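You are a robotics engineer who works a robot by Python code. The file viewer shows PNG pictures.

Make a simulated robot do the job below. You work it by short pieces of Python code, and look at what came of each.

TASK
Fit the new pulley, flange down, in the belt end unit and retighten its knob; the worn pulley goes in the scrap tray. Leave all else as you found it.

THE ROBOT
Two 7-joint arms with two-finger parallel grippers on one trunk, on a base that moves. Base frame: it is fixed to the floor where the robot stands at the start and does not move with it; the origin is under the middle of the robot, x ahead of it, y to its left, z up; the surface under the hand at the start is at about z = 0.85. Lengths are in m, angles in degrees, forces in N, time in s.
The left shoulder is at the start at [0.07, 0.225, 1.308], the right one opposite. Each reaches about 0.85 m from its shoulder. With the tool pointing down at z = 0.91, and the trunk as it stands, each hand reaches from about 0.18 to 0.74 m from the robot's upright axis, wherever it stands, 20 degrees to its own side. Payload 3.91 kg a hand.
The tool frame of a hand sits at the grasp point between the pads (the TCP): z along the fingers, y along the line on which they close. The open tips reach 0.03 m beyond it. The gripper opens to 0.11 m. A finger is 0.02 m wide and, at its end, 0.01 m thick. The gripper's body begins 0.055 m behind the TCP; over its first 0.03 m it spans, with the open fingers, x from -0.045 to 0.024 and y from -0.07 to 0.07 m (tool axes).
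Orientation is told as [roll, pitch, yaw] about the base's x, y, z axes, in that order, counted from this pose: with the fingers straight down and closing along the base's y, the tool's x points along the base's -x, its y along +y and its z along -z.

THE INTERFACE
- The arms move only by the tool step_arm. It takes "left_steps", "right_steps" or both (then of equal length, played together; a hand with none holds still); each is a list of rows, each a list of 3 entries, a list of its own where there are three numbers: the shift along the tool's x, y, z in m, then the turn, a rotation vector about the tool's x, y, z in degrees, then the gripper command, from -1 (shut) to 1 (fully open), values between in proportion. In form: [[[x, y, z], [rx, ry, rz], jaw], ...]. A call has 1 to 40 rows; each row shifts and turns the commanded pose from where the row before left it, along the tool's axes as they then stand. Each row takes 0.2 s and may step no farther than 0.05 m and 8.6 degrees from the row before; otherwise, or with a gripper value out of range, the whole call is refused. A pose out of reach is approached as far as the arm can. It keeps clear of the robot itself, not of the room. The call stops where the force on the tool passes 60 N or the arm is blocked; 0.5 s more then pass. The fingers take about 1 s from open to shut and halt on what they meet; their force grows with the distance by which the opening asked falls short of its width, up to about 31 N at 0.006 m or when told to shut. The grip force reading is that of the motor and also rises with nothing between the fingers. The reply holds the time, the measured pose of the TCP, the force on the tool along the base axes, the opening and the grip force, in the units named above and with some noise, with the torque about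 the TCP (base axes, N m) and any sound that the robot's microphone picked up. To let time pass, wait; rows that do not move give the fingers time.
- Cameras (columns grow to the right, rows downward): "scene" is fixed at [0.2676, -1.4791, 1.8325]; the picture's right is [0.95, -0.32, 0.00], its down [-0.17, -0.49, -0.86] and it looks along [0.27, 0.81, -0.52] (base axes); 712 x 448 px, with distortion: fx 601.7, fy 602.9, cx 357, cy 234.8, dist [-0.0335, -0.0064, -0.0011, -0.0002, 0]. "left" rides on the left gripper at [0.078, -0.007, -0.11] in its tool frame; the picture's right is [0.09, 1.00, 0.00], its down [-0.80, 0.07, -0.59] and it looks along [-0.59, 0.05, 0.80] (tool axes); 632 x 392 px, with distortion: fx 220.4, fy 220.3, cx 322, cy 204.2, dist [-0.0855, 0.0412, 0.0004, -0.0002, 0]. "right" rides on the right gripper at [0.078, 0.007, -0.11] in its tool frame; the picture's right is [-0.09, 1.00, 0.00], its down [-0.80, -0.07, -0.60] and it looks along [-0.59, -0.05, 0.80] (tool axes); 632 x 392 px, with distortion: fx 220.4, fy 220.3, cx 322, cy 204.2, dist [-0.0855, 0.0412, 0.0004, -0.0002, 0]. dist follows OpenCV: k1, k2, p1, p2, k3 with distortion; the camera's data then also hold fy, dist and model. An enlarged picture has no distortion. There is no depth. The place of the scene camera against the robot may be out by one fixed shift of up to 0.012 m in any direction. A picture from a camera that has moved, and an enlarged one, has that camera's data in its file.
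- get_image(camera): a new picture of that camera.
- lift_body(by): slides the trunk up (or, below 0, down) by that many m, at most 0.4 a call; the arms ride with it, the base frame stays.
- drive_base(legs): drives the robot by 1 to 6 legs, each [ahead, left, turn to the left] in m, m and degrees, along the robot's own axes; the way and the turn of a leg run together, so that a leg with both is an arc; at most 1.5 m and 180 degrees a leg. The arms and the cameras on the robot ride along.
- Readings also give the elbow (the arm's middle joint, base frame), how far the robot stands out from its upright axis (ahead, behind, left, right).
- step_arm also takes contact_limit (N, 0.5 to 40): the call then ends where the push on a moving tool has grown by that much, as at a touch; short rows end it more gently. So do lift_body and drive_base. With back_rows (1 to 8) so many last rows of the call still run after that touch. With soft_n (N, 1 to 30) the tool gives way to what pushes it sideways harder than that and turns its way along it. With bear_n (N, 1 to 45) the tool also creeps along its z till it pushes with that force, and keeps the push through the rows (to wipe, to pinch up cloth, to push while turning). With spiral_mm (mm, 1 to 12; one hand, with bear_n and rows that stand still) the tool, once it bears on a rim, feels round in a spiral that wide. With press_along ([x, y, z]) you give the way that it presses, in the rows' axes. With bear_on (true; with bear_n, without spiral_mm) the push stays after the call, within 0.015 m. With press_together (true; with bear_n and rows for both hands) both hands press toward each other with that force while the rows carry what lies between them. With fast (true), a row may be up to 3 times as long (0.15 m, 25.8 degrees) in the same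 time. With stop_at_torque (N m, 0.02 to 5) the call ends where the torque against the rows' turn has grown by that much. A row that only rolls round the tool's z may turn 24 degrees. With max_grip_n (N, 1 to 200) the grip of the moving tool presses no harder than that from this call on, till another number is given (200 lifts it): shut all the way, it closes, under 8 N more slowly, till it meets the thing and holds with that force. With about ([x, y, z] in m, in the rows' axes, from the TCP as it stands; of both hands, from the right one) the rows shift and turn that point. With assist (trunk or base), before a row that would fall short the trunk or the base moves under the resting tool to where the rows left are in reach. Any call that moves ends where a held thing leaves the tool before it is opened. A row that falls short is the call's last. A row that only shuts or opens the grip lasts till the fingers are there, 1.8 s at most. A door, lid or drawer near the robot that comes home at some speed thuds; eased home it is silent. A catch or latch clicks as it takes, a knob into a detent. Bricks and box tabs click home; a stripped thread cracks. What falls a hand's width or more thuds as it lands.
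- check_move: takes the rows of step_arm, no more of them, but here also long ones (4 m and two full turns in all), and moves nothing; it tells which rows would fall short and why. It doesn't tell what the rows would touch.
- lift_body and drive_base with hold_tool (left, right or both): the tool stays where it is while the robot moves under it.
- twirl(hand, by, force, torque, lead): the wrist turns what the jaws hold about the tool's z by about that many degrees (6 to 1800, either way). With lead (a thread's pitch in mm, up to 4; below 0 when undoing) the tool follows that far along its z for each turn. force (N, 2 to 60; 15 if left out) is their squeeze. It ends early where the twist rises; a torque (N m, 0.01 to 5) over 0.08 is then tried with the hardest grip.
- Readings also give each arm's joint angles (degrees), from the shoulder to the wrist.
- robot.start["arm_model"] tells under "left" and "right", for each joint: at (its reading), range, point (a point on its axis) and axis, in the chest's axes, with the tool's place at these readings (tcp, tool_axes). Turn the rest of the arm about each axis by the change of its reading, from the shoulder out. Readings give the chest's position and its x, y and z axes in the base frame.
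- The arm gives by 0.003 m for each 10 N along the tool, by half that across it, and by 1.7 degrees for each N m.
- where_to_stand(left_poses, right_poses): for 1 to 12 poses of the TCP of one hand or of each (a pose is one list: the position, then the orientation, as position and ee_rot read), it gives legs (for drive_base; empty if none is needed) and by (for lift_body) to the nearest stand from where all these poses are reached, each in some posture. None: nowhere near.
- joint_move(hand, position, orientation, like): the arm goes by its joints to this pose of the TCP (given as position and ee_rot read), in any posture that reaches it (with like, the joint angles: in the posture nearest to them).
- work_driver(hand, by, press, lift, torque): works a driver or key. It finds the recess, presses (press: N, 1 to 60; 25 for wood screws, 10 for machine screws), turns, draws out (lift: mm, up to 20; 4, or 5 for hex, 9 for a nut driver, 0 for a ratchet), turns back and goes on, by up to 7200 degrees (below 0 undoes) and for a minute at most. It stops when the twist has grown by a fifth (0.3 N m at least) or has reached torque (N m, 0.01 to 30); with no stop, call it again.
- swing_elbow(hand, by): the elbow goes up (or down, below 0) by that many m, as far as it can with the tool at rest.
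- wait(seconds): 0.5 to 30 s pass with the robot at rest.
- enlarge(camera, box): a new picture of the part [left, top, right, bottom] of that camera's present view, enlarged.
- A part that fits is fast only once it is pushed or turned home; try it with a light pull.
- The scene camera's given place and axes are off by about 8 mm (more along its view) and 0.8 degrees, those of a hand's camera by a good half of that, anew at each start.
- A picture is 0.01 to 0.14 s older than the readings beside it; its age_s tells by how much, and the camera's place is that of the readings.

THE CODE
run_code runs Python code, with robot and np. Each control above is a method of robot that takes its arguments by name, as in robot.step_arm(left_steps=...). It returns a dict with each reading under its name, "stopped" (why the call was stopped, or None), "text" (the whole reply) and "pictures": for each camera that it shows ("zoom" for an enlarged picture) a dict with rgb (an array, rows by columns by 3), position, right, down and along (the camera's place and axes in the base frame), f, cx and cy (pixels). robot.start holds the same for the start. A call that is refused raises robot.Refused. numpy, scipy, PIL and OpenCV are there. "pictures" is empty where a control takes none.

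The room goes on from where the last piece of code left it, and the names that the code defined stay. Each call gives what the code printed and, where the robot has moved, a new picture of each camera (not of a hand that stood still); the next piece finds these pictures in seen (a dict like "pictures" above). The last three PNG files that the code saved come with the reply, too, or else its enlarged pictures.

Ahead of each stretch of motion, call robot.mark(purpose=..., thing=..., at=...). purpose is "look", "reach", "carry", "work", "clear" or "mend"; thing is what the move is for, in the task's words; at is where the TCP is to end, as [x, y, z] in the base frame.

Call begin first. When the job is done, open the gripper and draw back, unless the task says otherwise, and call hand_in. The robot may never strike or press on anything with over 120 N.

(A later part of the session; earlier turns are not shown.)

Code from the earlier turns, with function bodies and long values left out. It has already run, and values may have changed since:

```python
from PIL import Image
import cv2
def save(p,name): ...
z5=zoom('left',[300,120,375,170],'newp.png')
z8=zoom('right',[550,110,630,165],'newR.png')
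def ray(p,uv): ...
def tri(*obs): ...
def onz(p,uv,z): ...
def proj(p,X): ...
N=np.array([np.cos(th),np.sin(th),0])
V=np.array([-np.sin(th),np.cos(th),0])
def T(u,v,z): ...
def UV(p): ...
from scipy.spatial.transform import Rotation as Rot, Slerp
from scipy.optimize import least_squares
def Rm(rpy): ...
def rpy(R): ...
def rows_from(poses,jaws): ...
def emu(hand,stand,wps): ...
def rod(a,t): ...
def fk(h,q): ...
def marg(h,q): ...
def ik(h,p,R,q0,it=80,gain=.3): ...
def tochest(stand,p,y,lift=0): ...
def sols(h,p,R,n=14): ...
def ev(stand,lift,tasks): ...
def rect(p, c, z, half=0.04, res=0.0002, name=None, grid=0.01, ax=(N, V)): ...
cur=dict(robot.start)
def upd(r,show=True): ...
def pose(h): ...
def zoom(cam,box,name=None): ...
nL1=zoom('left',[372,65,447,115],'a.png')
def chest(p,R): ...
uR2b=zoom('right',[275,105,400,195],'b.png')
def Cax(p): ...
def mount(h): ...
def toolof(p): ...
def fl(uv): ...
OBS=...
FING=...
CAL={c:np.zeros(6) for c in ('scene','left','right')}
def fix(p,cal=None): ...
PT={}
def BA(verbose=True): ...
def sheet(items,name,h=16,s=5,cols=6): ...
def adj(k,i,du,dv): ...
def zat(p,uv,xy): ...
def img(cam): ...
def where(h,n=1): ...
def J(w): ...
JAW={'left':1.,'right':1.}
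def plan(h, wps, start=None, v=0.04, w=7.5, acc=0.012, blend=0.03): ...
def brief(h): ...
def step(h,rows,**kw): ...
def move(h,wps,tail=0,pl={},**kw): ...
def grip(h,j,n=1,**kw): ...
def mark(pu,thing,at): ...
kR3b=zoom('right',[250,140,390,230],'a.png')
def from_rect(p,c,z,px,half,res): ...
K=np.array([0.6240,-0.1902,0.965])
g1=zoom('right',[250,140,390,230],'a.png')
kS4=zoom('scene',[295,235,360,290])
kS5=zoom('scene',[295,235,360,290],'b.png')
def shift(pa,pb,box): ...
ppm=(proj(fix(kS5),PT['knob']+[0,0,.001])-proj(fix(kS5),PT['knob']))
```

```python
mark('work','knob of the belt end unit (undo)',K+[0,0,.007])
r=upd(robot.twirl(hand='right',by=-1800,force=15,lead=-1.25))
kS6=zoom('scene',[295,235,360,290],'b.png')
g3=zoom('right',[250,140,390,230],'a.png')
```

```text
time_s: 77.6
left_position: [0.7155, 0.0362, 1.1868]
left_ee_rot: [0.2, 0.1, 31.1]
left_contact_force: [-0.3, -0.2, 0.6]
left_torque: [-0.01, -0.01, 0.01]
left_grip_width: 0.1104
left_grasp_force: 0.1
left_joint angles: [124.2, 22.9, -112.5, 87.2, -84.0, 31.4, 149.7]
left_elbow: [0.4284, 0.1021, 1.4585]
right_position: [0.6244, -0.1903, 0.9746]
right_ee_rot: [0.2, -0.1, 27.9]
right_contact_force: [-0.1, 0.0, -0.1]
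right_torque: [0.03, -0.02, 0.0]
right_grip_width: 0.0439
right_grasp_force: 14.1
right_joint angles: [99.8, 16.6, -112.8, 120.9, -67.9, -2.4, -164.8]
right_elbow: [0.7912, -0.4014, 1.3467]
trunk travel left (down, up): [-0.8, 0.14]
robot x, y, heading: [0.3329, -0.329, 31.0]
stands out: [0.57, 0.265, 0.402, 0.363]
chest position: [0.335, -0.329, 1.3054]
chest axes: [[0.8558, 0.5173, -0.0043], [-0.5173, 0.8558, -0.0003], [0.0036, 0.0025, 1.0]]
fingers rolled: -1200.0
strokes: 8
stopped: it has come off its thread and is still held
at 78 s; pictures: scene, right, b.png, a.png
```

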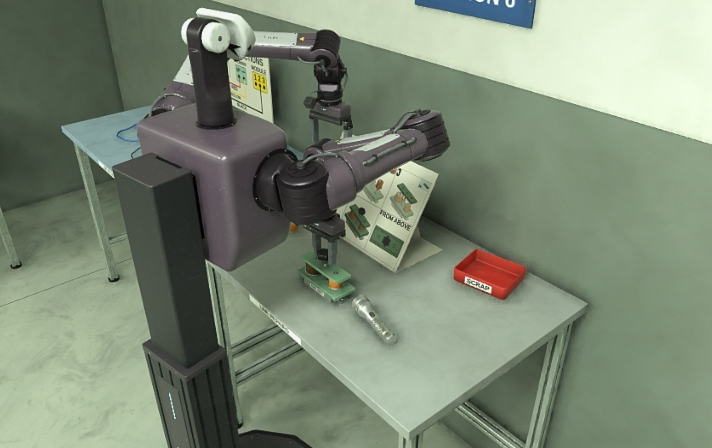

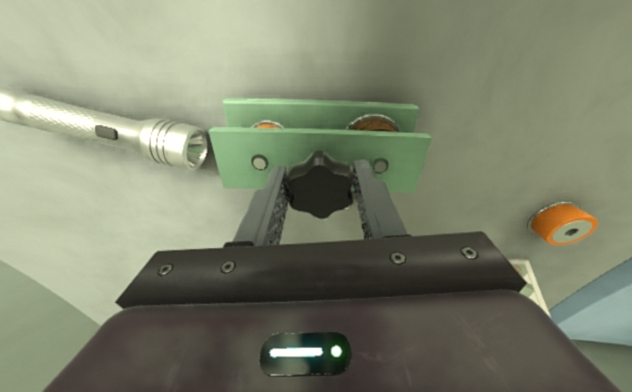

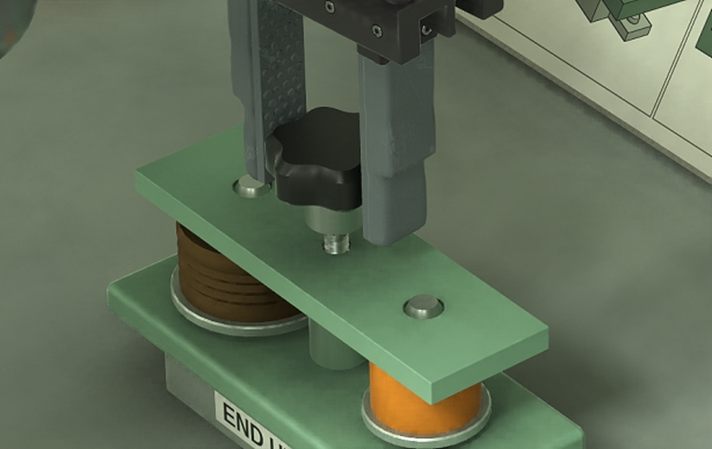

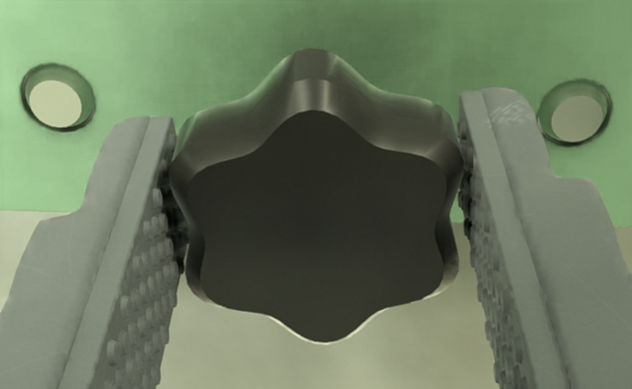

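```python
JAW['right']=-1.
KOFF=(np.array(cur['right_position']),cur['right_ee_rot'])
nR4=zoom('right',[515,192,615,254],'a.png')
uR4=zoom('right',[195,85,445,215],'b.png')
KS=T(.63,-.635,0.848+.0385)
wps=[(KOFF[0]+[0,0,.045],None,None),(KS+[0,0,.10],[0,0,-10],None),(KS+[0,0,.008],None,None)]
rows,poses=plan('right',wps,v=.035,acc=.008,blend=.02)
print(len(rows),robot.check_move(right_steps=rows)['text'])
q=np.array(cur['right_joint angles'])
for p,R in poses:
    q,e=ik('right',*chest(p,R),q,it=15,gain=.05);print(UV(p),rpy(R)[2].round(0),q.round(0))
nS4=zoom('scene',[275,205,315,240],'c.png')
```

```text
16 right hand would fall short: row 16 (row 16: joint 3, 7 at its end (1 is at the shoulder); short by 0.006 m and 1.0 degrees; another posture of the arm reaches the last pose; with assist the robot looks for a place from which the rows are in reach)
[ 0.514  -0.4023  0.9746] 28.0 [ 102.   16. -115.  120.  -65.   -1. -165.]
[ 0.514  -0.4023  0.9799] 28.0 [ 104.   16. -116.  121.  -64.    1. -164.]
[ 0.514  -0.4023  0.9928] 28.0 [ 107.   15. -116.  122.  -63.    3. -163.]
[ 0.5153 -0.4049  1.01  ] 27.0 [ 111.   16. -116.  124.  -63.    6. -162.]
[ 0.5237 -0.4216  1.0169] 25.0 [ 113.   20. -117.  125.  -62.    7. -162.]
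[ 0.5383 -0.4511  1.0127] 20.0 [ 114.   26. -120.  127.  -62.    6. -162.]
[ 0.553  -0.4806  1.0085] 15.0 [ 114.   32. -123.  127.  -62.    5. -163.]
[ 0.5677 -0.5101  1.0043] 10.0 [ 114.   38. -125.  127.  -63.    4. -165.]
[ 0.5824 -0.5395  1.0001] 6.0 [ 114.   44. -127.  126.  -65.    3. -168.]
[ 0.5971 -0.569   0.9959] 1.0 [ 113.   50. -127.  124.  -66.    2. -170.]
[ 0.6118 -0.5985  0.9917] -4.0 [ 113.   56. -128.  122.  -67.    1. -172.]
[ 0.6254 -0.6259  0.9855] -9.0 [ 114.   59. -130.  119.  -67.    1. -172.]
[ 0.63   -0.635   0.9613] -10.0 [ 112.   58. -134.  116.  -63.   -0. -172.]
[ 0.63   -0.635   0.9332] -10.0 [ 110.   55. -138.  114.  -57.   -2. -172.]
[ 0.63   -0.635   0.9127] -10.0 [ 109.   53. -142.  112.  -52.   -2. -172.]
[ 0.63   -0.635   0.8998] -10.0 [ 109.   50. -145.  111.  -48.   -2. -172.]
[ 0.63   -0.635   0.8945] -10.0 [ 108.   49. -146.  111.  -47.   -2. -172.]
at 78 s; pictures: scene, a.png, b.png, c.png
```

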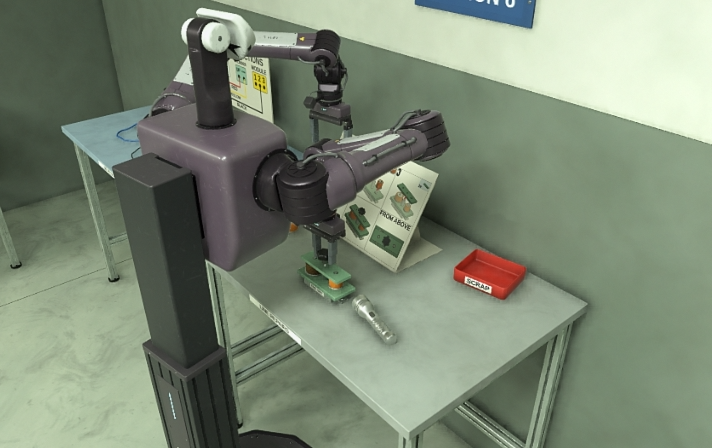

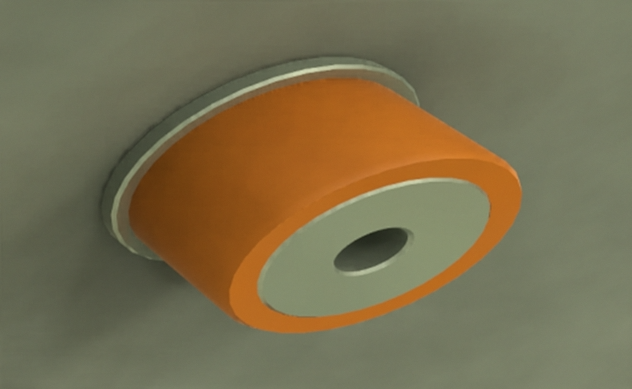

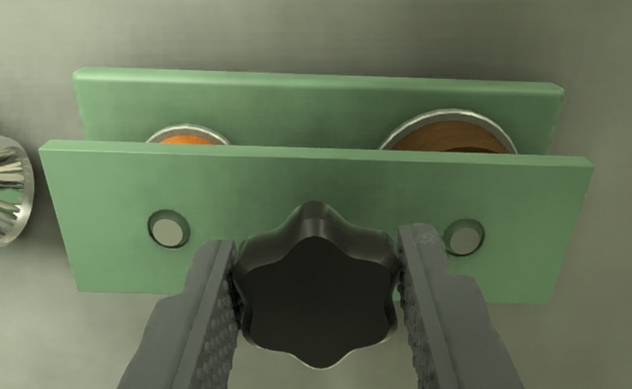

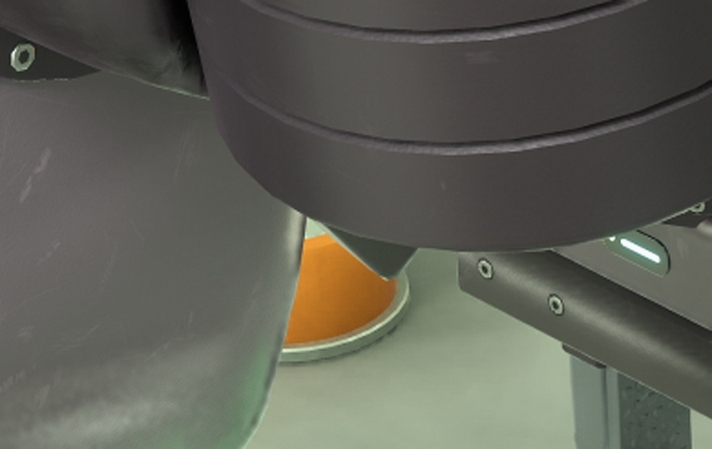

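```python
OBS['new'].append((nR4,(373,251)))
OBS['pinW'].append((g3,(576,119)));OBS['pinO'].append((g3,(56,103)))
OBS['A'].append((uR4,(593,166)));OBS['B'].append((uR4,(549,304)));OBS['C'].append((uR4,(78,291)));OBS['D'].append((uR4,(39,150)))
BA()
def circ(im,p,c,z,r,col=(255,0,0)):
    a=np.linspace(0,2*np.pi,60);X=np.c_[c[0]+r*np.cos(a),c[1]+r*np.sin(a),np.full(60,z)]
    for u,v in proj(fix(p),X).T: cv2.circle(im,(int(round(u)),int(round(v))),1,col,-1)
def over(p,items):
    im=np.ascontiguousarray(p['rgb']).astype(np.uint8).copy()
    for it in items: circ(im,p,*it)
    return im
c=PT['new'];its=[(c,c[2],.025),(c,c[2],.0062),(c,c[2]-.033,.0285,(0,0,255))]
Image.fromarray(np.vstack([np.hstack([over(nR4,its),over(z8,its)]),np.hstack([over(z5,its),over(nL1,its)])])).save('a.png')
wps=[(KOFF[0]+[0,0,.045],None,None),(KS+[0,0,.10],[0,0,-40],None),(KS+[0,0,.008],None,None)]
rows,poses=plan('right',wps,v=.035,acc=.008,blend=.02)
print(len(rows),robot.check_move(right_steps=rows+[[[0,0,.015],[0,0,0],-1]])['text'])
```

```text
scene [0.0081 0.0022 0.004 ] [-0.1427  0.0794  0.3662]
left [-0.0006  0.0002 -0.0042] [0.2466 0.5341 0.2462]
right [0.0009 0.0015 0.0068] [ 0.6566 -0.1091 -0.0628]
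finger [0.0096 0.0288 0.0551] cost 61.45207024590541 85
pinW [ 0.6072 -0.1468  0.928 ] [ 0.5137 -0.3556  0.928 ] [0.0002 0.0003 0.0016]
pinO [ 0.6406 -0.2327  0.9273] [ 0.5139 -0.4478  0.9273] [0.0003 0.0003 0.0017]
A [ 0.5732 -0.1241  0.9257] [ 0.4901 -0.3221  0.9257] [0.0003 0.0003 0.0017]
B [ 0.6173 -0.1072  0.9259] [ 0.5374 -0.3222  0.9259] [0.0003 0.0004 0.0017]
C [ 0.6753 -0.256   0.9246] [ 0.5379 -0.4819  0.9246] [0.0004 0.0003 0.0017]
D [ 0.6309 -0.2732  0.9245] [ 0.4902 -0.482   0.9245] [0.0003 0.0003 0.0017]
new [0.6053 0.1555 0.8803] [ 0.6207 -0.0729  0.8803] [0.0004 0.0005 0.0016]
c1 [ 0.8286 -0.1787  0.859 ] [ 0.7087 -0.465   0.859 ] [0.0008 0.0006 0.002 ]
c2 [ 0.7813 -0.0539  0.8592] [ 0.7095 -0.3316  0.8592] [0.0008 0.0009 0.0022]
c4 [0.687  0.1991 0.8592] [ 0.7126 -0.0616  0.8592] [0.0011 0.0024 0.0036]
c5 [ 0.8897 -0.1553  0.973 ] [ 0.7742 -0.4652  0.973 ] [0.0009 0.0005 0.0018]
c6 [ 0.8431 -0.1372  0.9085] [ 0.7372 -0.4315  0.9085] [0.0009 0.0006 0.002 ]
knob [ 0.6242 -0.1896  0.9569] [ 0.5141 -0.4016  0.9569] [0.0002 0.0003 0.0016]
[('B', 'right', (549, 304), array([-2. , -0.6]))]
17 every row is in reach
at 78 s; pictures: scene, a.png
```

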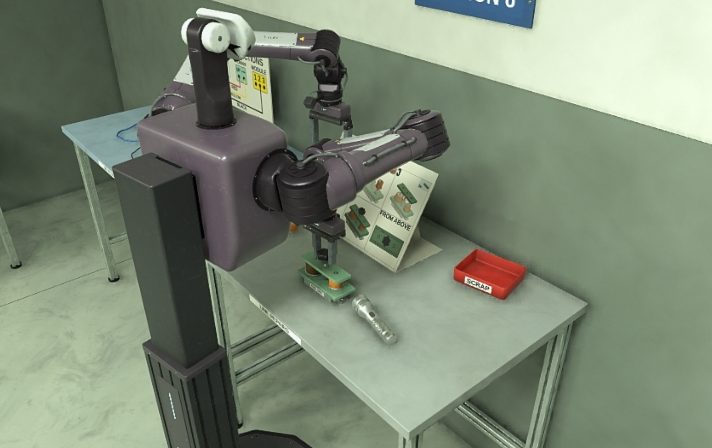

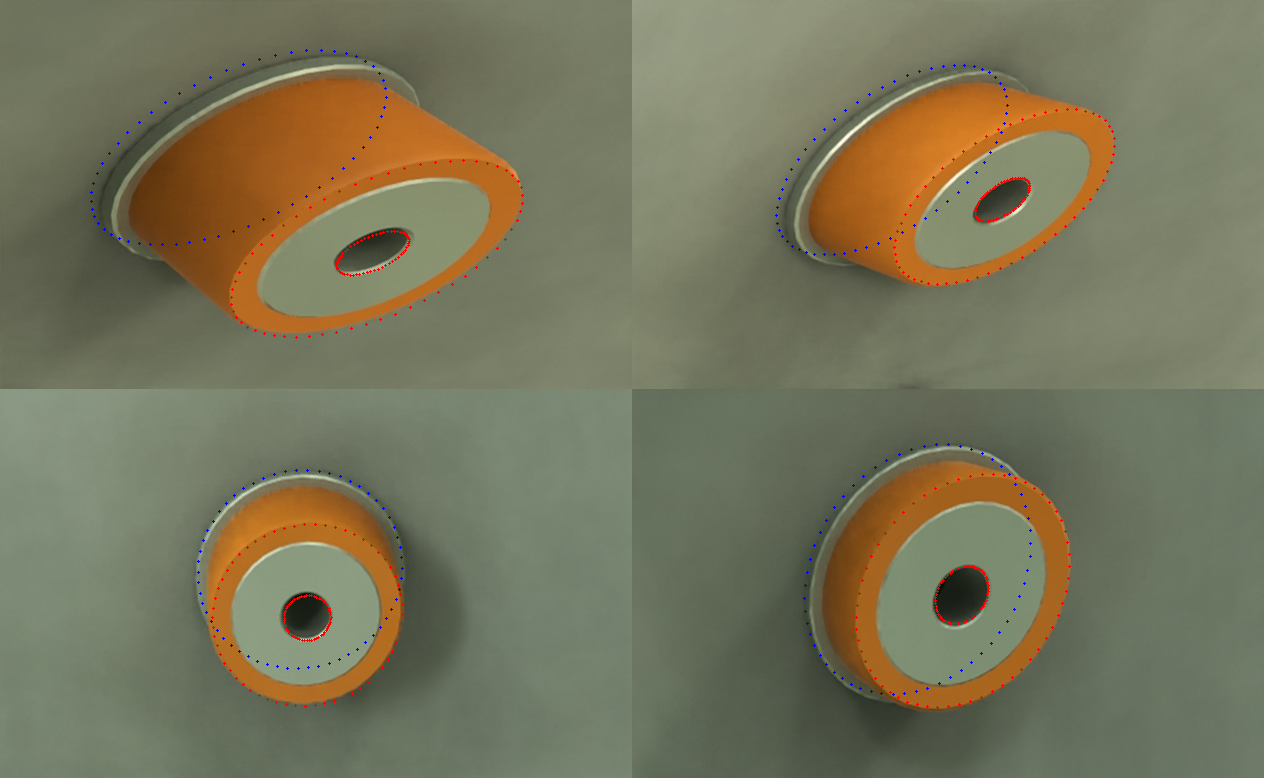

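```python
KS=T(.63,-.635,0.850+.0385)
mark('carry','knob (set aside on the table)',KS)
move('right',[(KOFF[0]+[0,0,.045],None,None),(KS+[0,0,.10],[0,0,-40],None),(KS+[0,0,.007],None,None)],pl=dict(v=.035,acc=.008,blend=.02))
step('right',[[[0,0,.002],[0,0,0],-1.]]*7,contact_limit=3)
g4=zoom('right',[250,140,390,230],'a.png')
def zat3(cam,X,hw,name=None):
    p=img(cam);u,v=proj(fix(p),X);H,W=p['rgb'].shape[:2];hh=hw*.62
    u=np.clip(u,hw,W-hw);v=np.clip(v,hh,H-hh)
    return zoom(cam,[u-hw,v-hh,u+hw,v+hh],name)
s=zat3('scene',KS-[0,0,.02],35,'b.png')
```

```text
right t 82.0 p [0.8169, -0.365, 0.8936] r [0.1, 0.3, -39.8] F [-0.2, -0.6, -0.4] T [0.01, 0.01, 0.01] w 0.0435 29.4 q [94.1, 58.4, -125.0, 110.2, -59.2, -8.4, -150.2] stop None
   ["right joints allow a turn about the tool's z of: [330.0, -20.0]"]
right t 83.7 p [0.8165, -0.3647, 0.8877] r [0.1, 0.3, -39.8] F [0.4, -1.1, 0.0] T [-0.01, -0.02, 0.02] w 0.0435 30.3 q [93.0, 57.9, -125.2, 109.3, -58.1, -8.8, -150.7] stop stopped in row 6 (right hand): the force on the tool changed by as much as was asked; the commanded pose now lies on the row's line, as far along as the tool got
   ["right joints allow a turn about the tool's z of: [330.0, -20.0]", "stopped in row 6 (right hand): the force on the tool changed by as much as was asked; the commanded pose now lies on the row's line, as far along as the tool got"]
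at 84 s; pictures: scene, right, a.png, b.png
```

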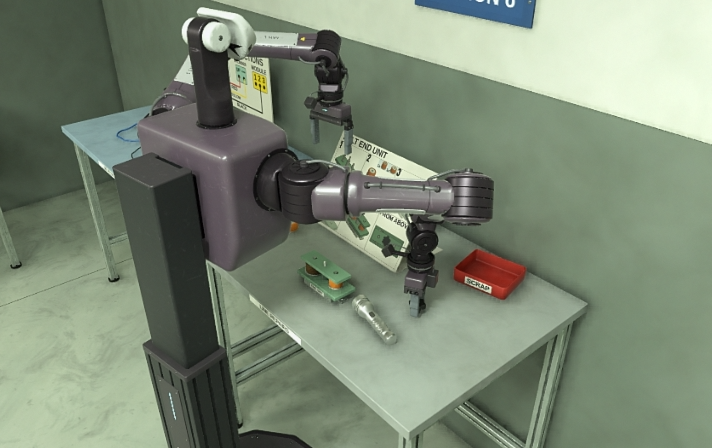

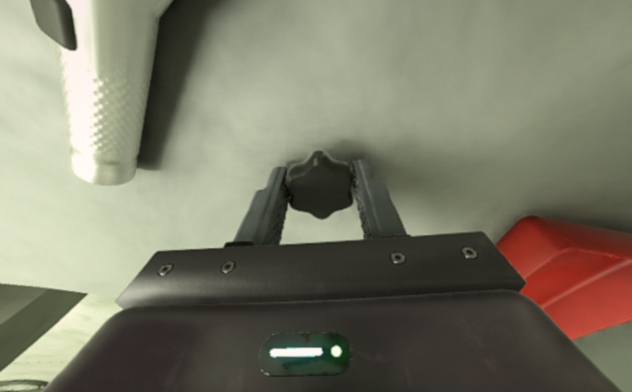

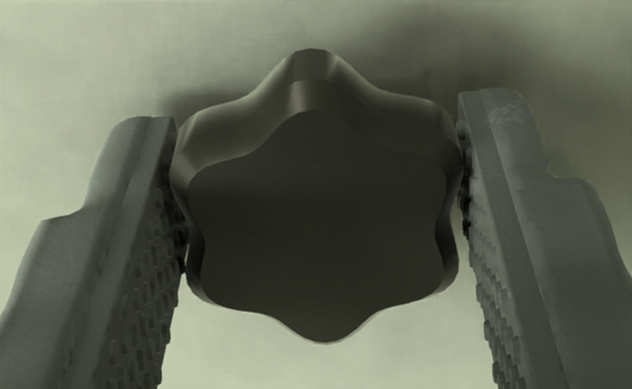

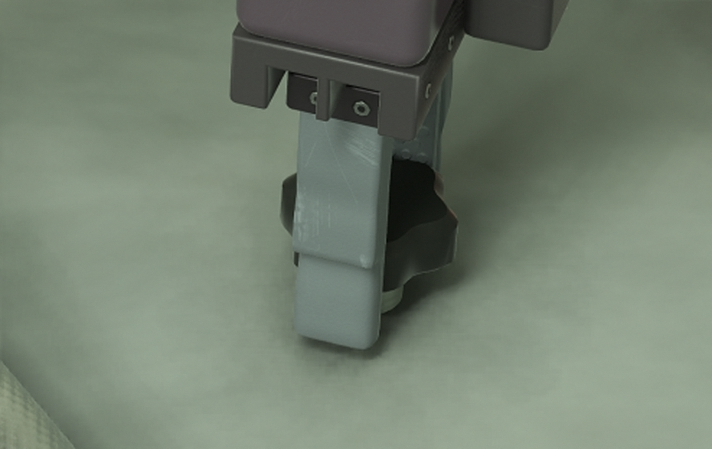

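```python
KSET=(np.array(cur['right_position']),list(cur['right_ee_rot']))
uS7=zoom('scene',[295,243,360,290],'c.png')
def both(lrows,rrows,**kw):
    n=max(len(lrows),len(rrows))
    lrows=lrows+[[[0,0,0],[0,0,0],lrows[-1][2]]]*(n-len(lrows));rrows=rrows+[[[0,0,0],[0,0,0],rrows[-1][2]]]*(n-len(rrows))
    t=robot.check_move(left_steps=lrows,right_steps=rrows)['text'];print(n,t)
    assert 'every row' in t
    r=upd(robot.step_arm(left_steps=lrows,right_steps=rrows,**kw),False);JAW['left']=lrows[-1][2];JAW['right']=rrows[-1][2];brief('left');brief('right');return r
PC=np.array([0.6240,-0.1900,0.9485])
lrows,_=plan('left',[(PC+[0,0,.09],[0,0,-68.8],J(.068)),(PC+[0,0,.05],None,None)])
print(robot.check_move(left_steps=lrows+[[[0,0,.05],[0,0,0],0]])['text'])
mark('clear','knob (set aside on the table)',KSET[0])
grip('right',J(.068))
rrows,_=plan('right',[(KSET[0]+[0,0,.10],None,J(.07))],v=.025,acc=.008)
mark('reach','top plate of the belt end unit',PC)
both(lrows,rrows)
pL5=zat3('left',PC-[0,0,.023],150,'a.png')
s=zat3('scene',KS-[0,0,.02],35,'b.png')
```

```text
every row is in reach
right t 84.8 p [0.8168, -0.3645, 0.8877] r [0.0, 0.4, -39.8] F [0.7, 1.2, 0.3] T [0.03, -0.02, 0.03] w 0.0675 0.0 q [93.0, 57.9, -125.1, 109.2, -58.1, -8.7, -150.7] stop None
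   ["right joints allow a turn about the tool's z of: [330.0, -20.0]"]
18 every row is in reach
left t 89.4 p [0.6219, -0.1892, 0.9985] r [0.3, 0.1, -68.6] F [0.3, 0.1, 1.3] T [0.0, 0.03, 0.0] w 0.068 0.0 q [116.3, 0.1, -120.2, 116.6, -52.2, 10.8, 103.4] stop None
right t 89.4 p [0.8148, -0.3659, 0.9881] r [0.1, 0.4, -39.8] F [-1.2, -0.4, 0.1] T [-0.02, -0.01, 0.01] w 0.0706 0.0 q [105.4, 63.9, -119.3, 118.7, -73.0, -1.4, -146.2] stop None
at 89 s; pictures: scene, right, left, c.png, a.png, b.png
```

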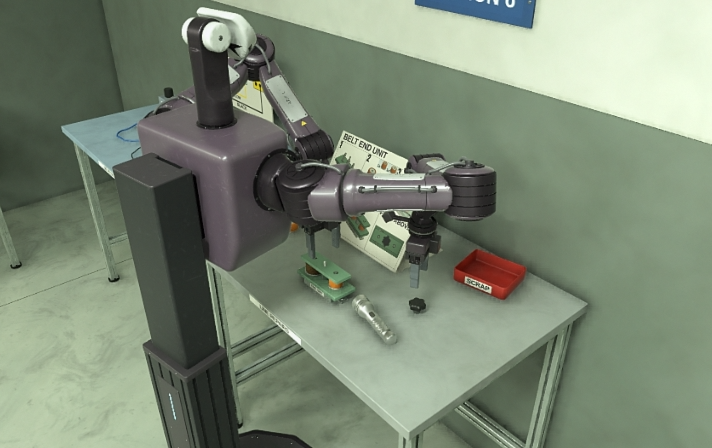

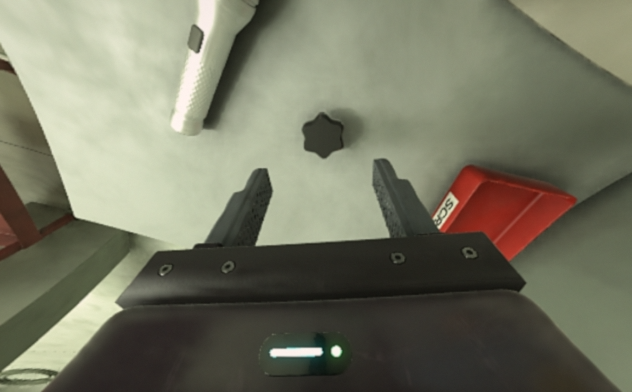

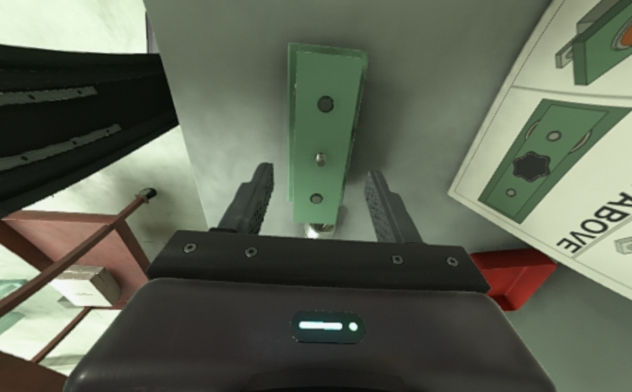

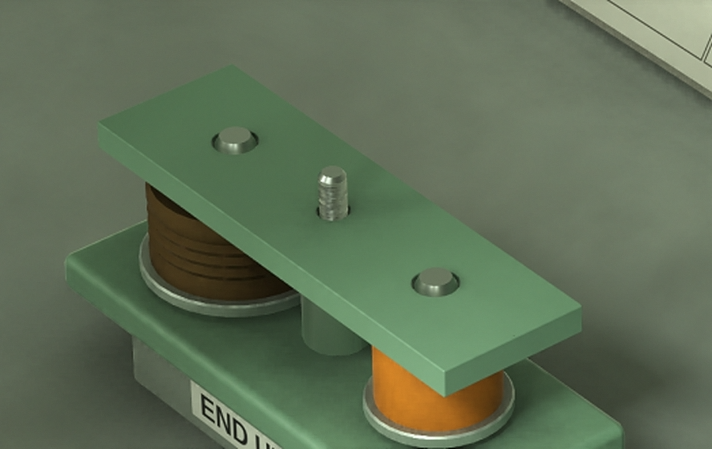

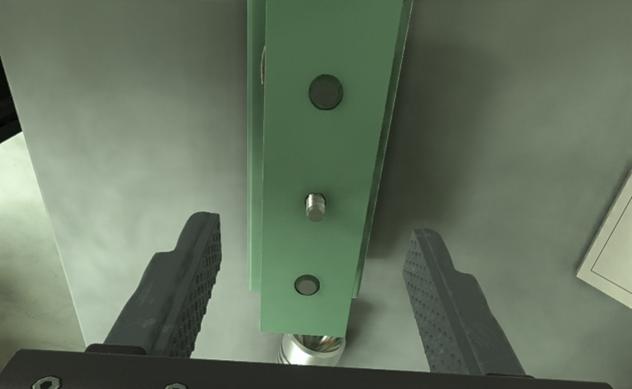

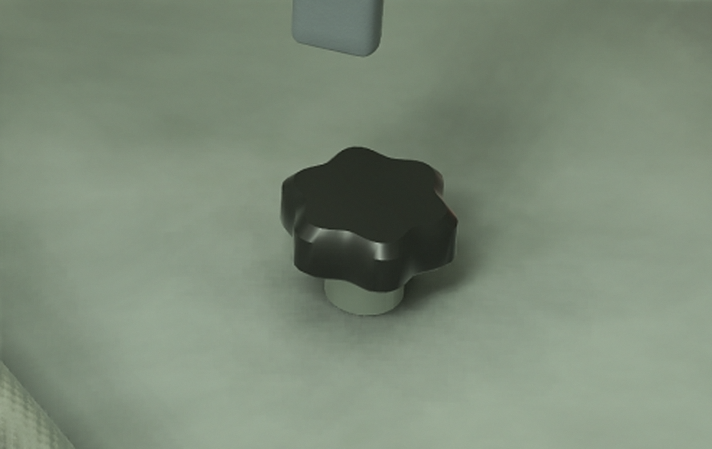

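```python
a5=zoom('left',[250,35,405,131],'a.png');b5=zoom('left',[245,140,400,236],'b.png')
c5=zoom('left',[430,130,600,235])
print(toolof(a5)[0],rpy(toolof(a5)[1]))
PT['stud']=zat(uS7,(333,171),(PT['pinW']+PT['pinO'])/2);print(PT['stud'])
items=[(k,p,tuple(proj(fix(p),PT[k]).round(0))) for k,p in [('pinW',a5),('A',a5),('B',a5),('stud',b5),('pinO',b5),('C',b5),('D',b5),('c1',c5),('c6',c5),('stud',uS7)]]
print([(k,np.array(uv)) for k,p,uv in items]);sheet(items,'c.png',h=36,s=3,cols=5)
```

```text
[ 0.6218 -0.188   0.9989] [  0.2029  -0.1177 -68.6763]
[ 0.6241 -0.1898  0.9386]
[('pinW', array([312., 283.])), ('A', array([203.,  68.])), ('B', array([458.,  99.])), ('stud', array([313.,  95.])), ('pinO', array([295., 240.])), ('C', array([370., 339.])), ('D', array([201., 328.])), ('c1', array([ 95., 227.])), ('c6', array([310., 230.])), ('stud', array([333., 171.]))]
at 89 s; pictures: a.png, b.png, c.png
```

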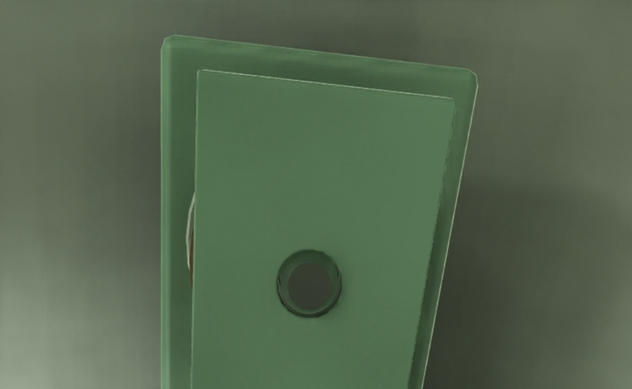

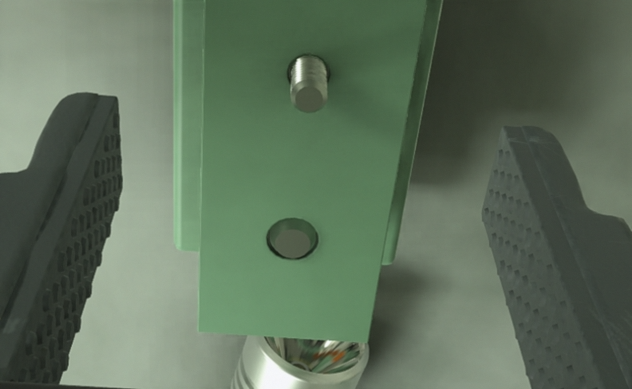

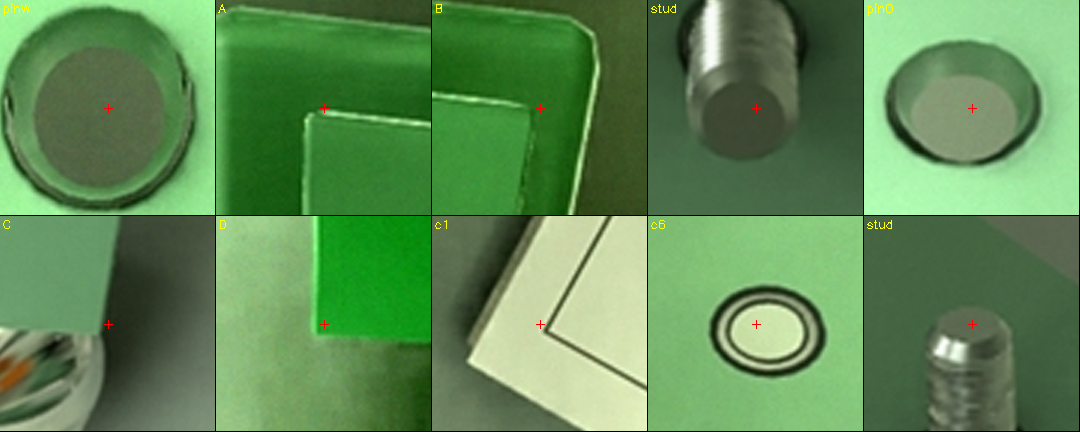

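```python
for k,p,uv in [('pinW',a5,(309.3,286)),('A',a5,(197.5,69.5)),('B',a5,(455,98)),('pinO',b5,(292,243.3)),('C',b5,(367.5,342)),('D',b5,(198,331.5)),('c1',c5,(96.7,229.5)),('c6',c5,(314,232.3))]: OBS[k].append((p,uv))
OBS['stud']=[(b5,(308.3,99)),(uS7,(332,170.5))]
VIEW={}
def vkey(p): return (p['cam'],)+tuple(np.round(p['position'],4))
def fix(p,cal=None,view=None):
    x=(cal or CAL)[p['cam']]+(VIEW if view is None else view).get(vkey(p),0);C=p.setdefault('C',None)
    if C is None: C=p['C']=Cax(p)
    C2=C@Rot.from_rotvec(x[3:]).as_matrix()
    q=dict(p);q['position']=np.array(p['position'])+C@x[:3];q['right'],q['down'],q['along']=C2.T;return q
def toolv(p):
    q=fix(p,{p['cam']:np.zeros(6)});return toolof(q)
def BA(verbose=True):
    names=[k for k in OBS if len(OBS[k])>1];cams=list(CAL)
    vs=sorted({vkey(p) for k in names for p,uv in OBS[k] if p['cam']!='scene'});n0=21+3*len(names)
    x0=np.r_[np.concatenate([CAL[c] for c in cams]),0.01,0.03,0.055,np.concatenate([tri(*[(fix(p),uv) for p,uv in OBS[k]])[0] for k in names]),np.zeros(6*len(vs))]
    def res(x,lab=None):
        cal={c:x[6*i:6*i+6] for i,c in enumerate(cams)};out=[];view={v:x[n0+6*i:n0+6*i+6] for i,v in enumerate(vs)}
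        for c in cams:
            s=1 if c=='scene' else .5
            out+=list(cal[c][:3]/(.007*s))+list(cal[c][3:]/np.radians(.6*s))
        for v in vs: out+=list(view[v][:3]/.0007)+list(view[v][3:]/np.radians(.1))
        out+=[(x[18]-.01)/.001,(x[19]-.03)/.002,(x[20]-.055)/.0005]
        for i,k in enumerate(names):
            X=x[21+3*i:24+3*i]
            for p,uv in OBS[k]:
                e=(proj(fix(p,cal,view),X)-uv)/1.0;out+=list(e)
                if lab is not None and np.abs(e).max()>2.5: lab.append((k,p['cam'],uv,e.round(1)))
        for h in FING:
            for p,uv,sx,sy in FING[h]:
                t,R=p.setdefault('tool',None) or toolof(p);p['tool']=(t,R);e=(proj(fix(p,cal,{}),t+R@np.array([sx*x[18],sy*x[20],x[19]]))-uv)/3;out+=list(e)
        return np.array(out)
    s=least_squares(res,x0,x_scale=1e-3,max_nfev=6);sd=np.sqrt(np.diag(np.linalg.inv(s.jac.T@s.jac)))
    for i,c in enumerate(cams): CAL[c]=s.x[6*i:6*i+6];print(c,CAL[c][:3],np.degrees(CAL[c][3:]))
    for i,v in enumerate(vs): VIEW[v]=s.x[n0+6*i:n0+6*i+6]
    print('finger',s.x[18:21],'cost',2*s.cost,len(s.fun)-len(s.x))
    for i,k in enumerate(names):
        PT[k]=s.x[21+3*i:24+3*i]
        if verbose and k[0]!='c': print(k,PT[k],UV(PT[k]),sd[21+3*i:24+3*i])
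    lab=[];res(s.x,lab);print(lab)
BA()
for p in (uR2b,kR3b,g3,a5): print(toolv(p)[0],rpy(toolv(p)[1]))
d=PT['pinO']-PT['pinW'];print(np.degrees(np.arctan2(d[1],d[0])));d=PT['C']+PT['D']-PT['A']-PT['B'];print(np.degrees(np.arctan2(d[1],d[0])))
```

```text
scene [0.0069 0.0052 0.0091] [0.0007 0.1082 0.3415]
left [ 0.0001 -0.0001 -0.0046] [0.141  0.2777 0.281 ]
right [0.0014 0.0005 0.0058] [ 0.2671 -0.2377 -0.0482]
finger [0.0096 0.029  0.0553] cost 44.77303236899802 102
pinW [ 0.6072 -0.1475  0.9294] [ 0.5134 -0.3562  0.9294] [0.0004 0.0004 0.0017]
pinO [ 0.6401 -0.2333  0.9293] [ 0.5132 -0.448   0.9293] [0.0004 0.0004 0.0017]
A [ 0.5731 -0.1246  0.927 ] [ 0.4898 -0.3225  0.927 ] [0.0004 0.0004 0.0017]
B [ 0.6171 -0.1076  0.9273] [ 0.537  -0.3226  0.9273] [0.0004 0.0004 0.0017]
C [ 0.6744 -0.2562  0.9269] [ 0.5369 -0.4818  0.9269] [0.0005 0.0004 0.0017]
D [ 0.6302 -0.2733  0.9269] [ 0.4896 -0.4818  0.9269] [0.0005 0.0004 0.0017]
new [0.6059 0.1547 0.8812] [ 0.621  -0.0738  0.8812] [0.0007 0.0007 0.0019]
knob [ 0.6239 -0.1904  0.9583] [ 0.5135 -0.4022  0.9583] [0.0004 0.0004 0.0017]
stud [ 0.6236 -0.1904  0.9406] [ 0.5132 -0.4021  0.9406] [0.0004 0.0004 0.0017]
[]
[ 0.6259 -0.1885  1.0608] [ 0.0525  0.0158 85.9691]
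[ 0.6237 -0.1909  0.9657] [ 0.1823  0.2918 83.396 ]
[ 0.6236 -0.1901  0.9749] [ 0.3061 -0.2328 27.9745]
[ 0.6222 -0.1883  0.9988] [  0.2241  -0.1367 -68.6857]
-68.99853824103378
-68.95680262237339
at 89 s; pictures: none, as the robot has not moved
```

```python
PC=np.array([0.6236,-0.1904,0.9490])
mark('reach','top plate of the belt end unit',PC)
move('left',[(PC,[0,0,-69.0],J(.060))],tail=1,pl=dict(start=(np.array([.6221,-.1887,.9986]),Rm([.25,0,-68.65])),v=.025,acc=.008))
a6=zoom('left',[230,110,410,222],'a.png');s6=zoom('scene',[295,243,360,290],'b.png')
print(toolof(a6)[0],rpy(toolof(a6)[1]))
items=[(k,p,tuple(proj(fix(p),PT[k]).round(0))) for k,p in [('pinW',a6),('stud',a6)]]
print([(k,np.array(uv)) for k,p,uv in items]);sheet(items,'c.png',h=50,s=3,cols=2)
```

```text
left t 90.9 p [0.6239, -0.1903, 0.9491] r [-0.3, -0.2, -69.1] F [0.6, 0.1, 0.0] T [-0.03, -0.04, 0.02] w 0.0599 0.1 q [109.5, -3.0, -125.0, 111.9, -49.7, 6.0, 100.6] stop None
   ["left joints allow a turn about the tool's z of: [110.0, -80.0]"]
[ 0.6226 -0.1906  0.9504] [ -0.3685  -0.252  -69.1081]
[('pinW', array([347.,  33.])), ('stud', array([324., 289.]))]
at 91 s; pictures: scene, left, a.png, b.png, c.png
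```

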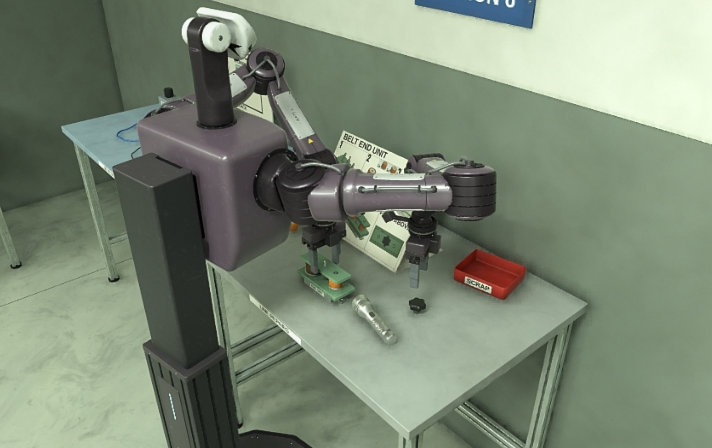

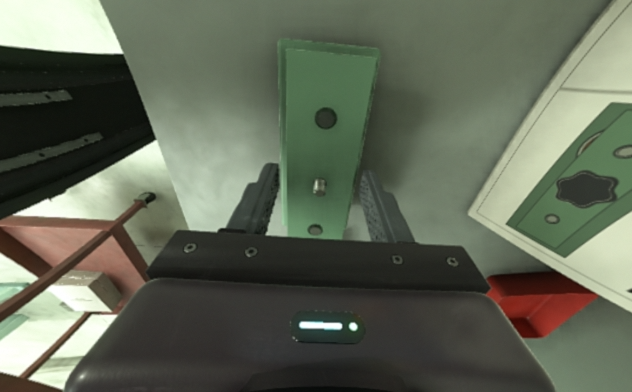

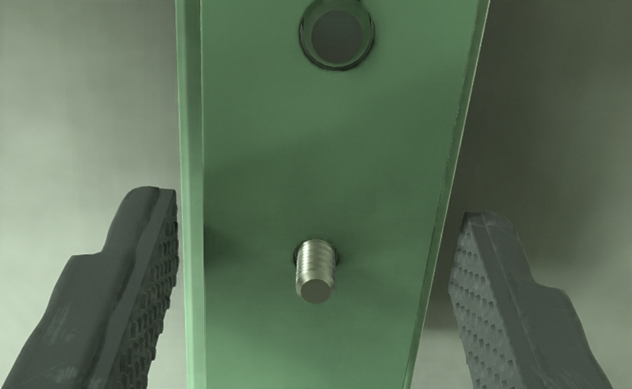

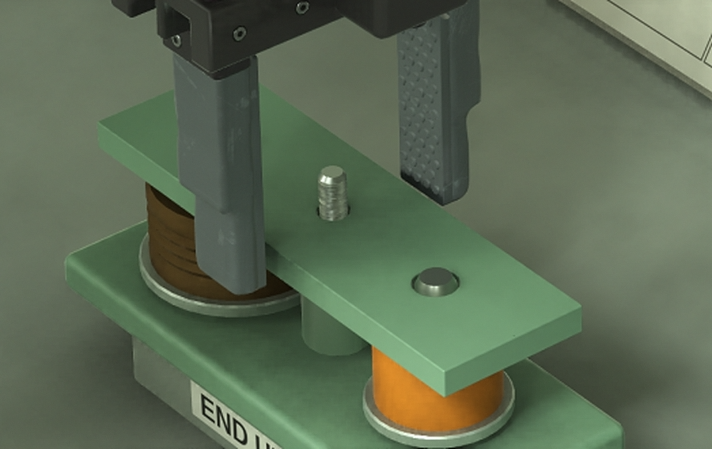

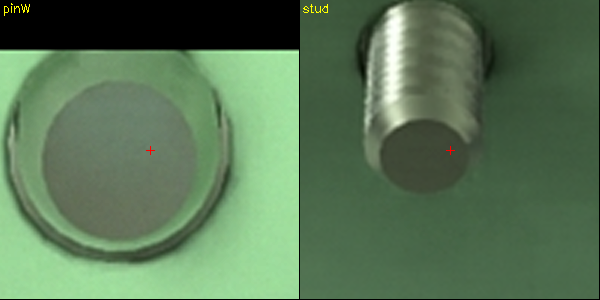

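```python
def camat(p,t,R):
    h=p['cam'];m,M=mount(h);q=dict(p);q.pop('C',None);q['position']=t+R@m;q['right'],q['down'],q['along']=(R@M).T;return fix(q,None,{})
def camR(p): return camat(p,*pose(p['cam']))
def camT(p): return camat(p,np.zeros(3),np.eye(3))
print(proj(camR(a6),PT['pinW']),(337,36),proj(camR(a6),PT['stud']),(315,291))
t,R=pose('left')
print(zat(s6,(265,288),t-.03*N-.01*V),zat(s6,(441,204),t+.03*N-.01*V),zat(s6,(445,396),PT['D']))
zt=zat(s6,(265,288),t-.03*N-.01*V)[2]
assert 0.917<zt<0.922
grip('left',-1)
PG=(np.array(cur['left_position']),list(cur['left_ee_rot']))
a7=zoom('left',[230,110,410,222],'a.png');a7f=zoom('left',[160,30,500,242]);a7b=zoom('left',[265,175,375,243]);a7c=zoom('left',[270,85,380,153]);s7=zoom('scene',[295,243,360,290],'b.png')
```

```text
[339.25    33.1437] (337, 36) [317.0203 291.7712] (315, 291)
[ 0.598  -0.21    0.9198] [ 0.6553 -0.1888  0.9214] [ 0.6301 -0.2733  0.9187]
left t 91.8 p [0.6239, -0.1906, 0.9492] r [-0.1, 0.1, -69.1] F [-0.5, -0.7, 0.1] T [-0.03, 0.0, 0.04] w 0.048 31.2 q [110.1, -3.7, -125.5, 112.0, -49.2, 6.0, 101.3] stop None
   ["left joints allow a turn about the tool's z of: [110.0, -80.0]"]
at 92 s; pictures: scene, left, a.png, b.png
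```

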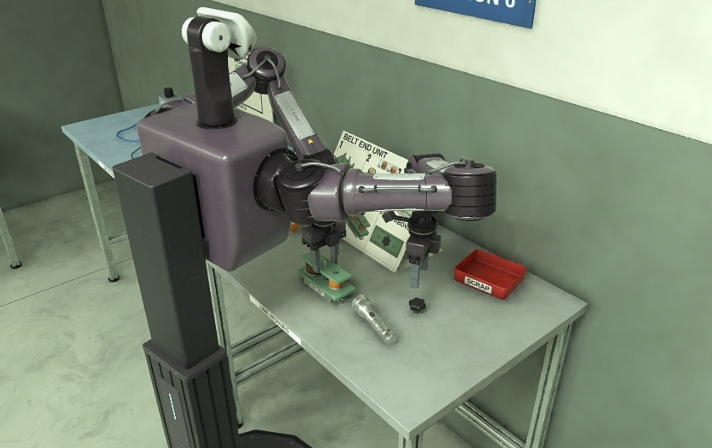

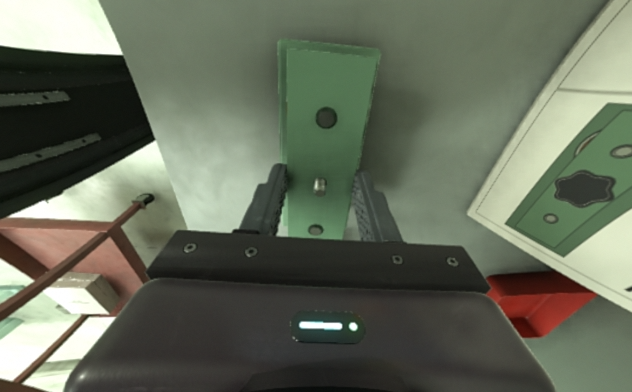

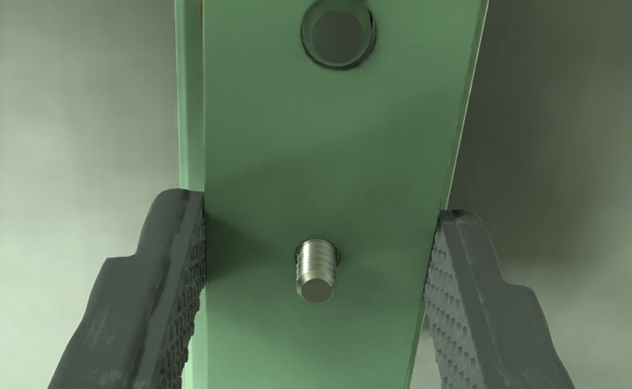

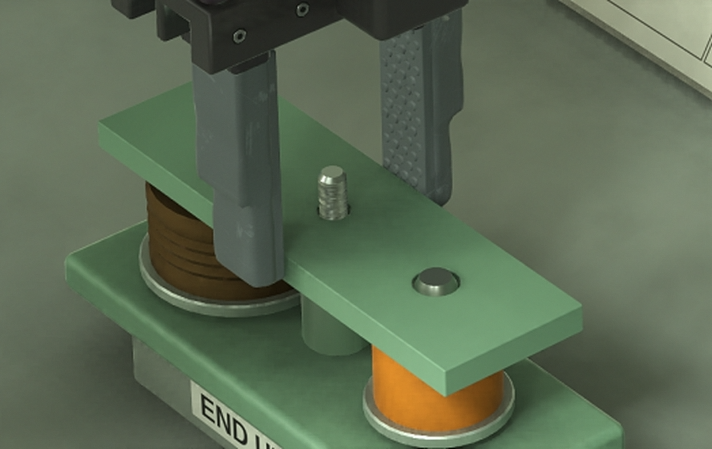

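```python
PS=T(.50,-.175,0.8504+(PG[0][2]-0.9187))
mark('carry','top plate (set aside on the table)',PS)
R=pose('left')[1]
up=[[list(map(float,R.T@np.array([0,0,d]))),[0,0,0],-1.] for d in (.002,.003,.004,.005,.005,.005,.005)]
r=step('left',up,contact_limit=14)
a8=zoom('left',[230,110,410,222],'a.png');s8=zoom('scene',[295,235,360,290],'b.png')
if r['stopped'] is None:
    wps=[(PG[0]+[0,0,.045],None,None),(np.r_[PS[:2],PG[0][2]+.04],[0,0,-69.1],None),(PS+[0,0,.006],None,None)]
    rows,_=plan('left',wps,v=.03,acc=.008,blend=.02)
    t=robot.check_move(left_steps=rows+[[[0,0,.01],[0,0,0],-1]])['text'];print(t)
    if 'every' in t:
        step('left',rows)
        step('left',[[[0,0,.002],[0,0,0],-1.]]*6,contact_limit=3)
        a9=zoom('left',[230,110,410,222],'c.png')
```

```text
left t 93.7 p [0.6233, -0.1922, 0.9785] r [-0.1, 0.1, -69.1] F [0.3, -1.2, -1.8] T [-0.02, -0.01, -0.03] w 0.048 31.4 q [113.5, -1.5, -121.9, 114.5, -51.6, 8.9, 102.2] stop None
   ["left joints allow a turn about the tool's z of: [130.0, -80.0]"]
every row is in reach
left t 97.0 p [0.5302, 0.0185, 0.8845] r [-0.1, 0.1, -69.1] F [-0.5, 0.5, -2.4] T [0.0, 0.0, -0.01] w 0.048 31.0 q [90.2, 47.9, -124.1, 118.2, -59.3, -15.3, 55.8] stop None
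   ["left joints allow a turn about the tool's z of: [230.0, -120.0]"]
left t 98.4 p [0.5308, 0.0188, 0.8817] r [-0.1, 0.1, -69.1] F [-0.3, 0.4, -0.9] T [-0.04, -0.02, -0.02] w 0.048 31.2 q [89.6, 47.6, -124.2, 117.5, -58.8, -15.6, 55.4] stop stopped in row 4 (left hand): the force on the tool changed by as much as was asked; the commanded pose now lies on the row's line, as far along as the tool got
   ["left joints allow a turn about the tool's z of: [230.0, -120.0]", "stopped in row 4 (left hand): the force on the tool changed by as much as was asked; the commanded pose now lies on the row's line, as far along as the tool got"]
at 98 s; pictures: scene, left, a.png, b.png, c.png
```

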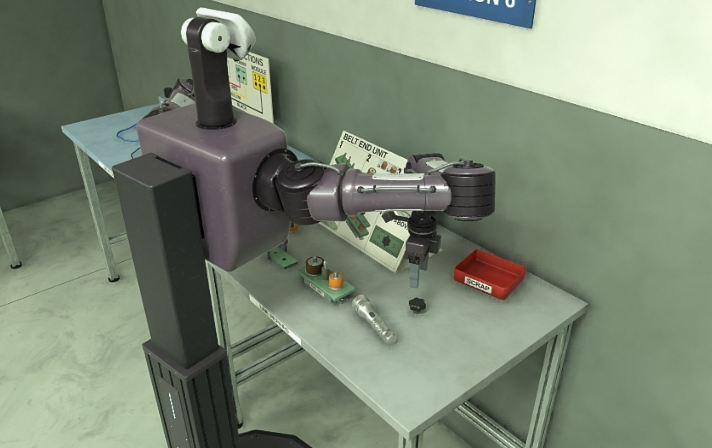

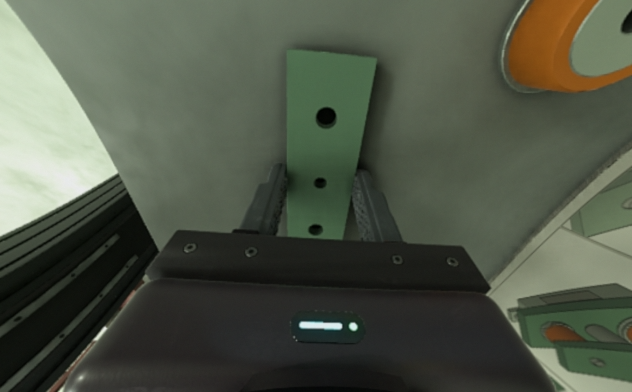

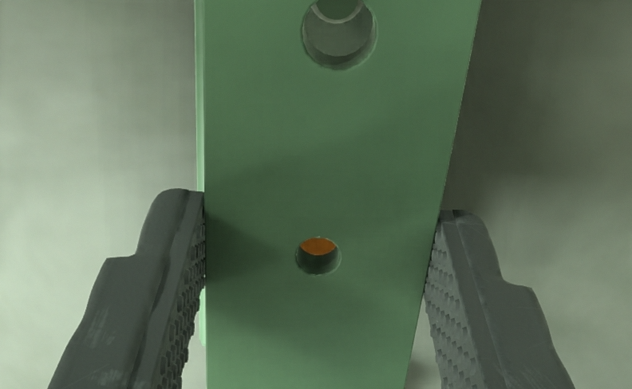

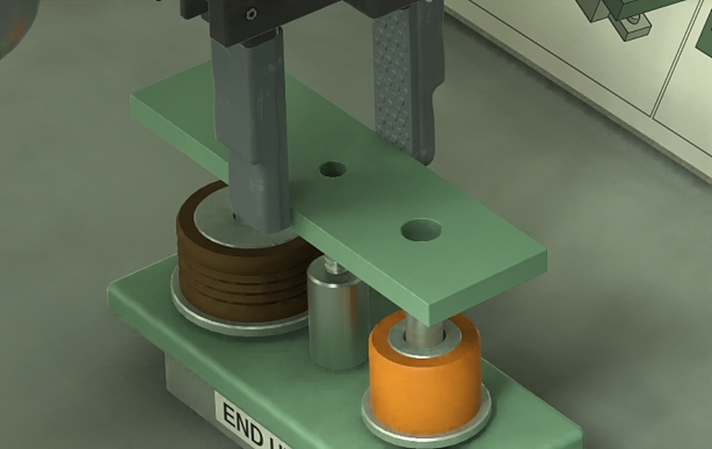

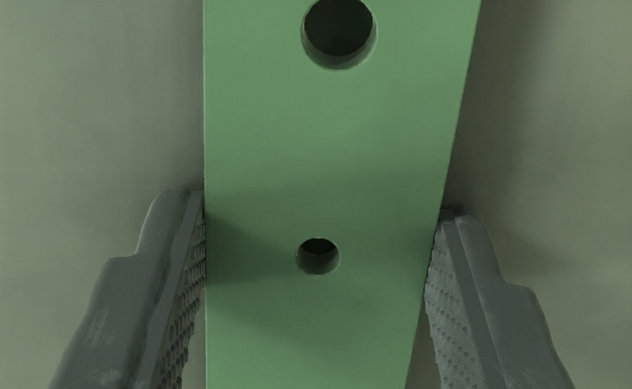

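```python
PSET=(np.array(cur['left_position']),list(cur['left_ee_rot']))
s9=zoom('scene',[295,243,360,290],'b.png')
c=PT['pinW']
Image.fromarray(over(s9,[(c,.9145,.025),(c,.8845,.0285,(0,0,255)),(c,c[2],.0045)])).save('a.png')
n9=zoom('left',[480,0,632,100]);q=camR(n9);im=n9['rgb'].astype(np.uint8).copy()
a=np.linspace(0,2*np.pi,120)
for z,r_ in [(.8812,.025),(.8812,.0065),(.8512,.0285)]:
    for u,v in proj(q,np.c_[PT['new'][0]+r_*np.cos(a),PT['new'][1]+r_*np.sin(a),np.full(120,z)]).T: cv2.circle(im,(int(u),int(v)),1,(0,0,255),-1)
Image.fromarray(im).save('c.png')
```

```text
at 98 s; pictures: b.png, a.png, c.png
```

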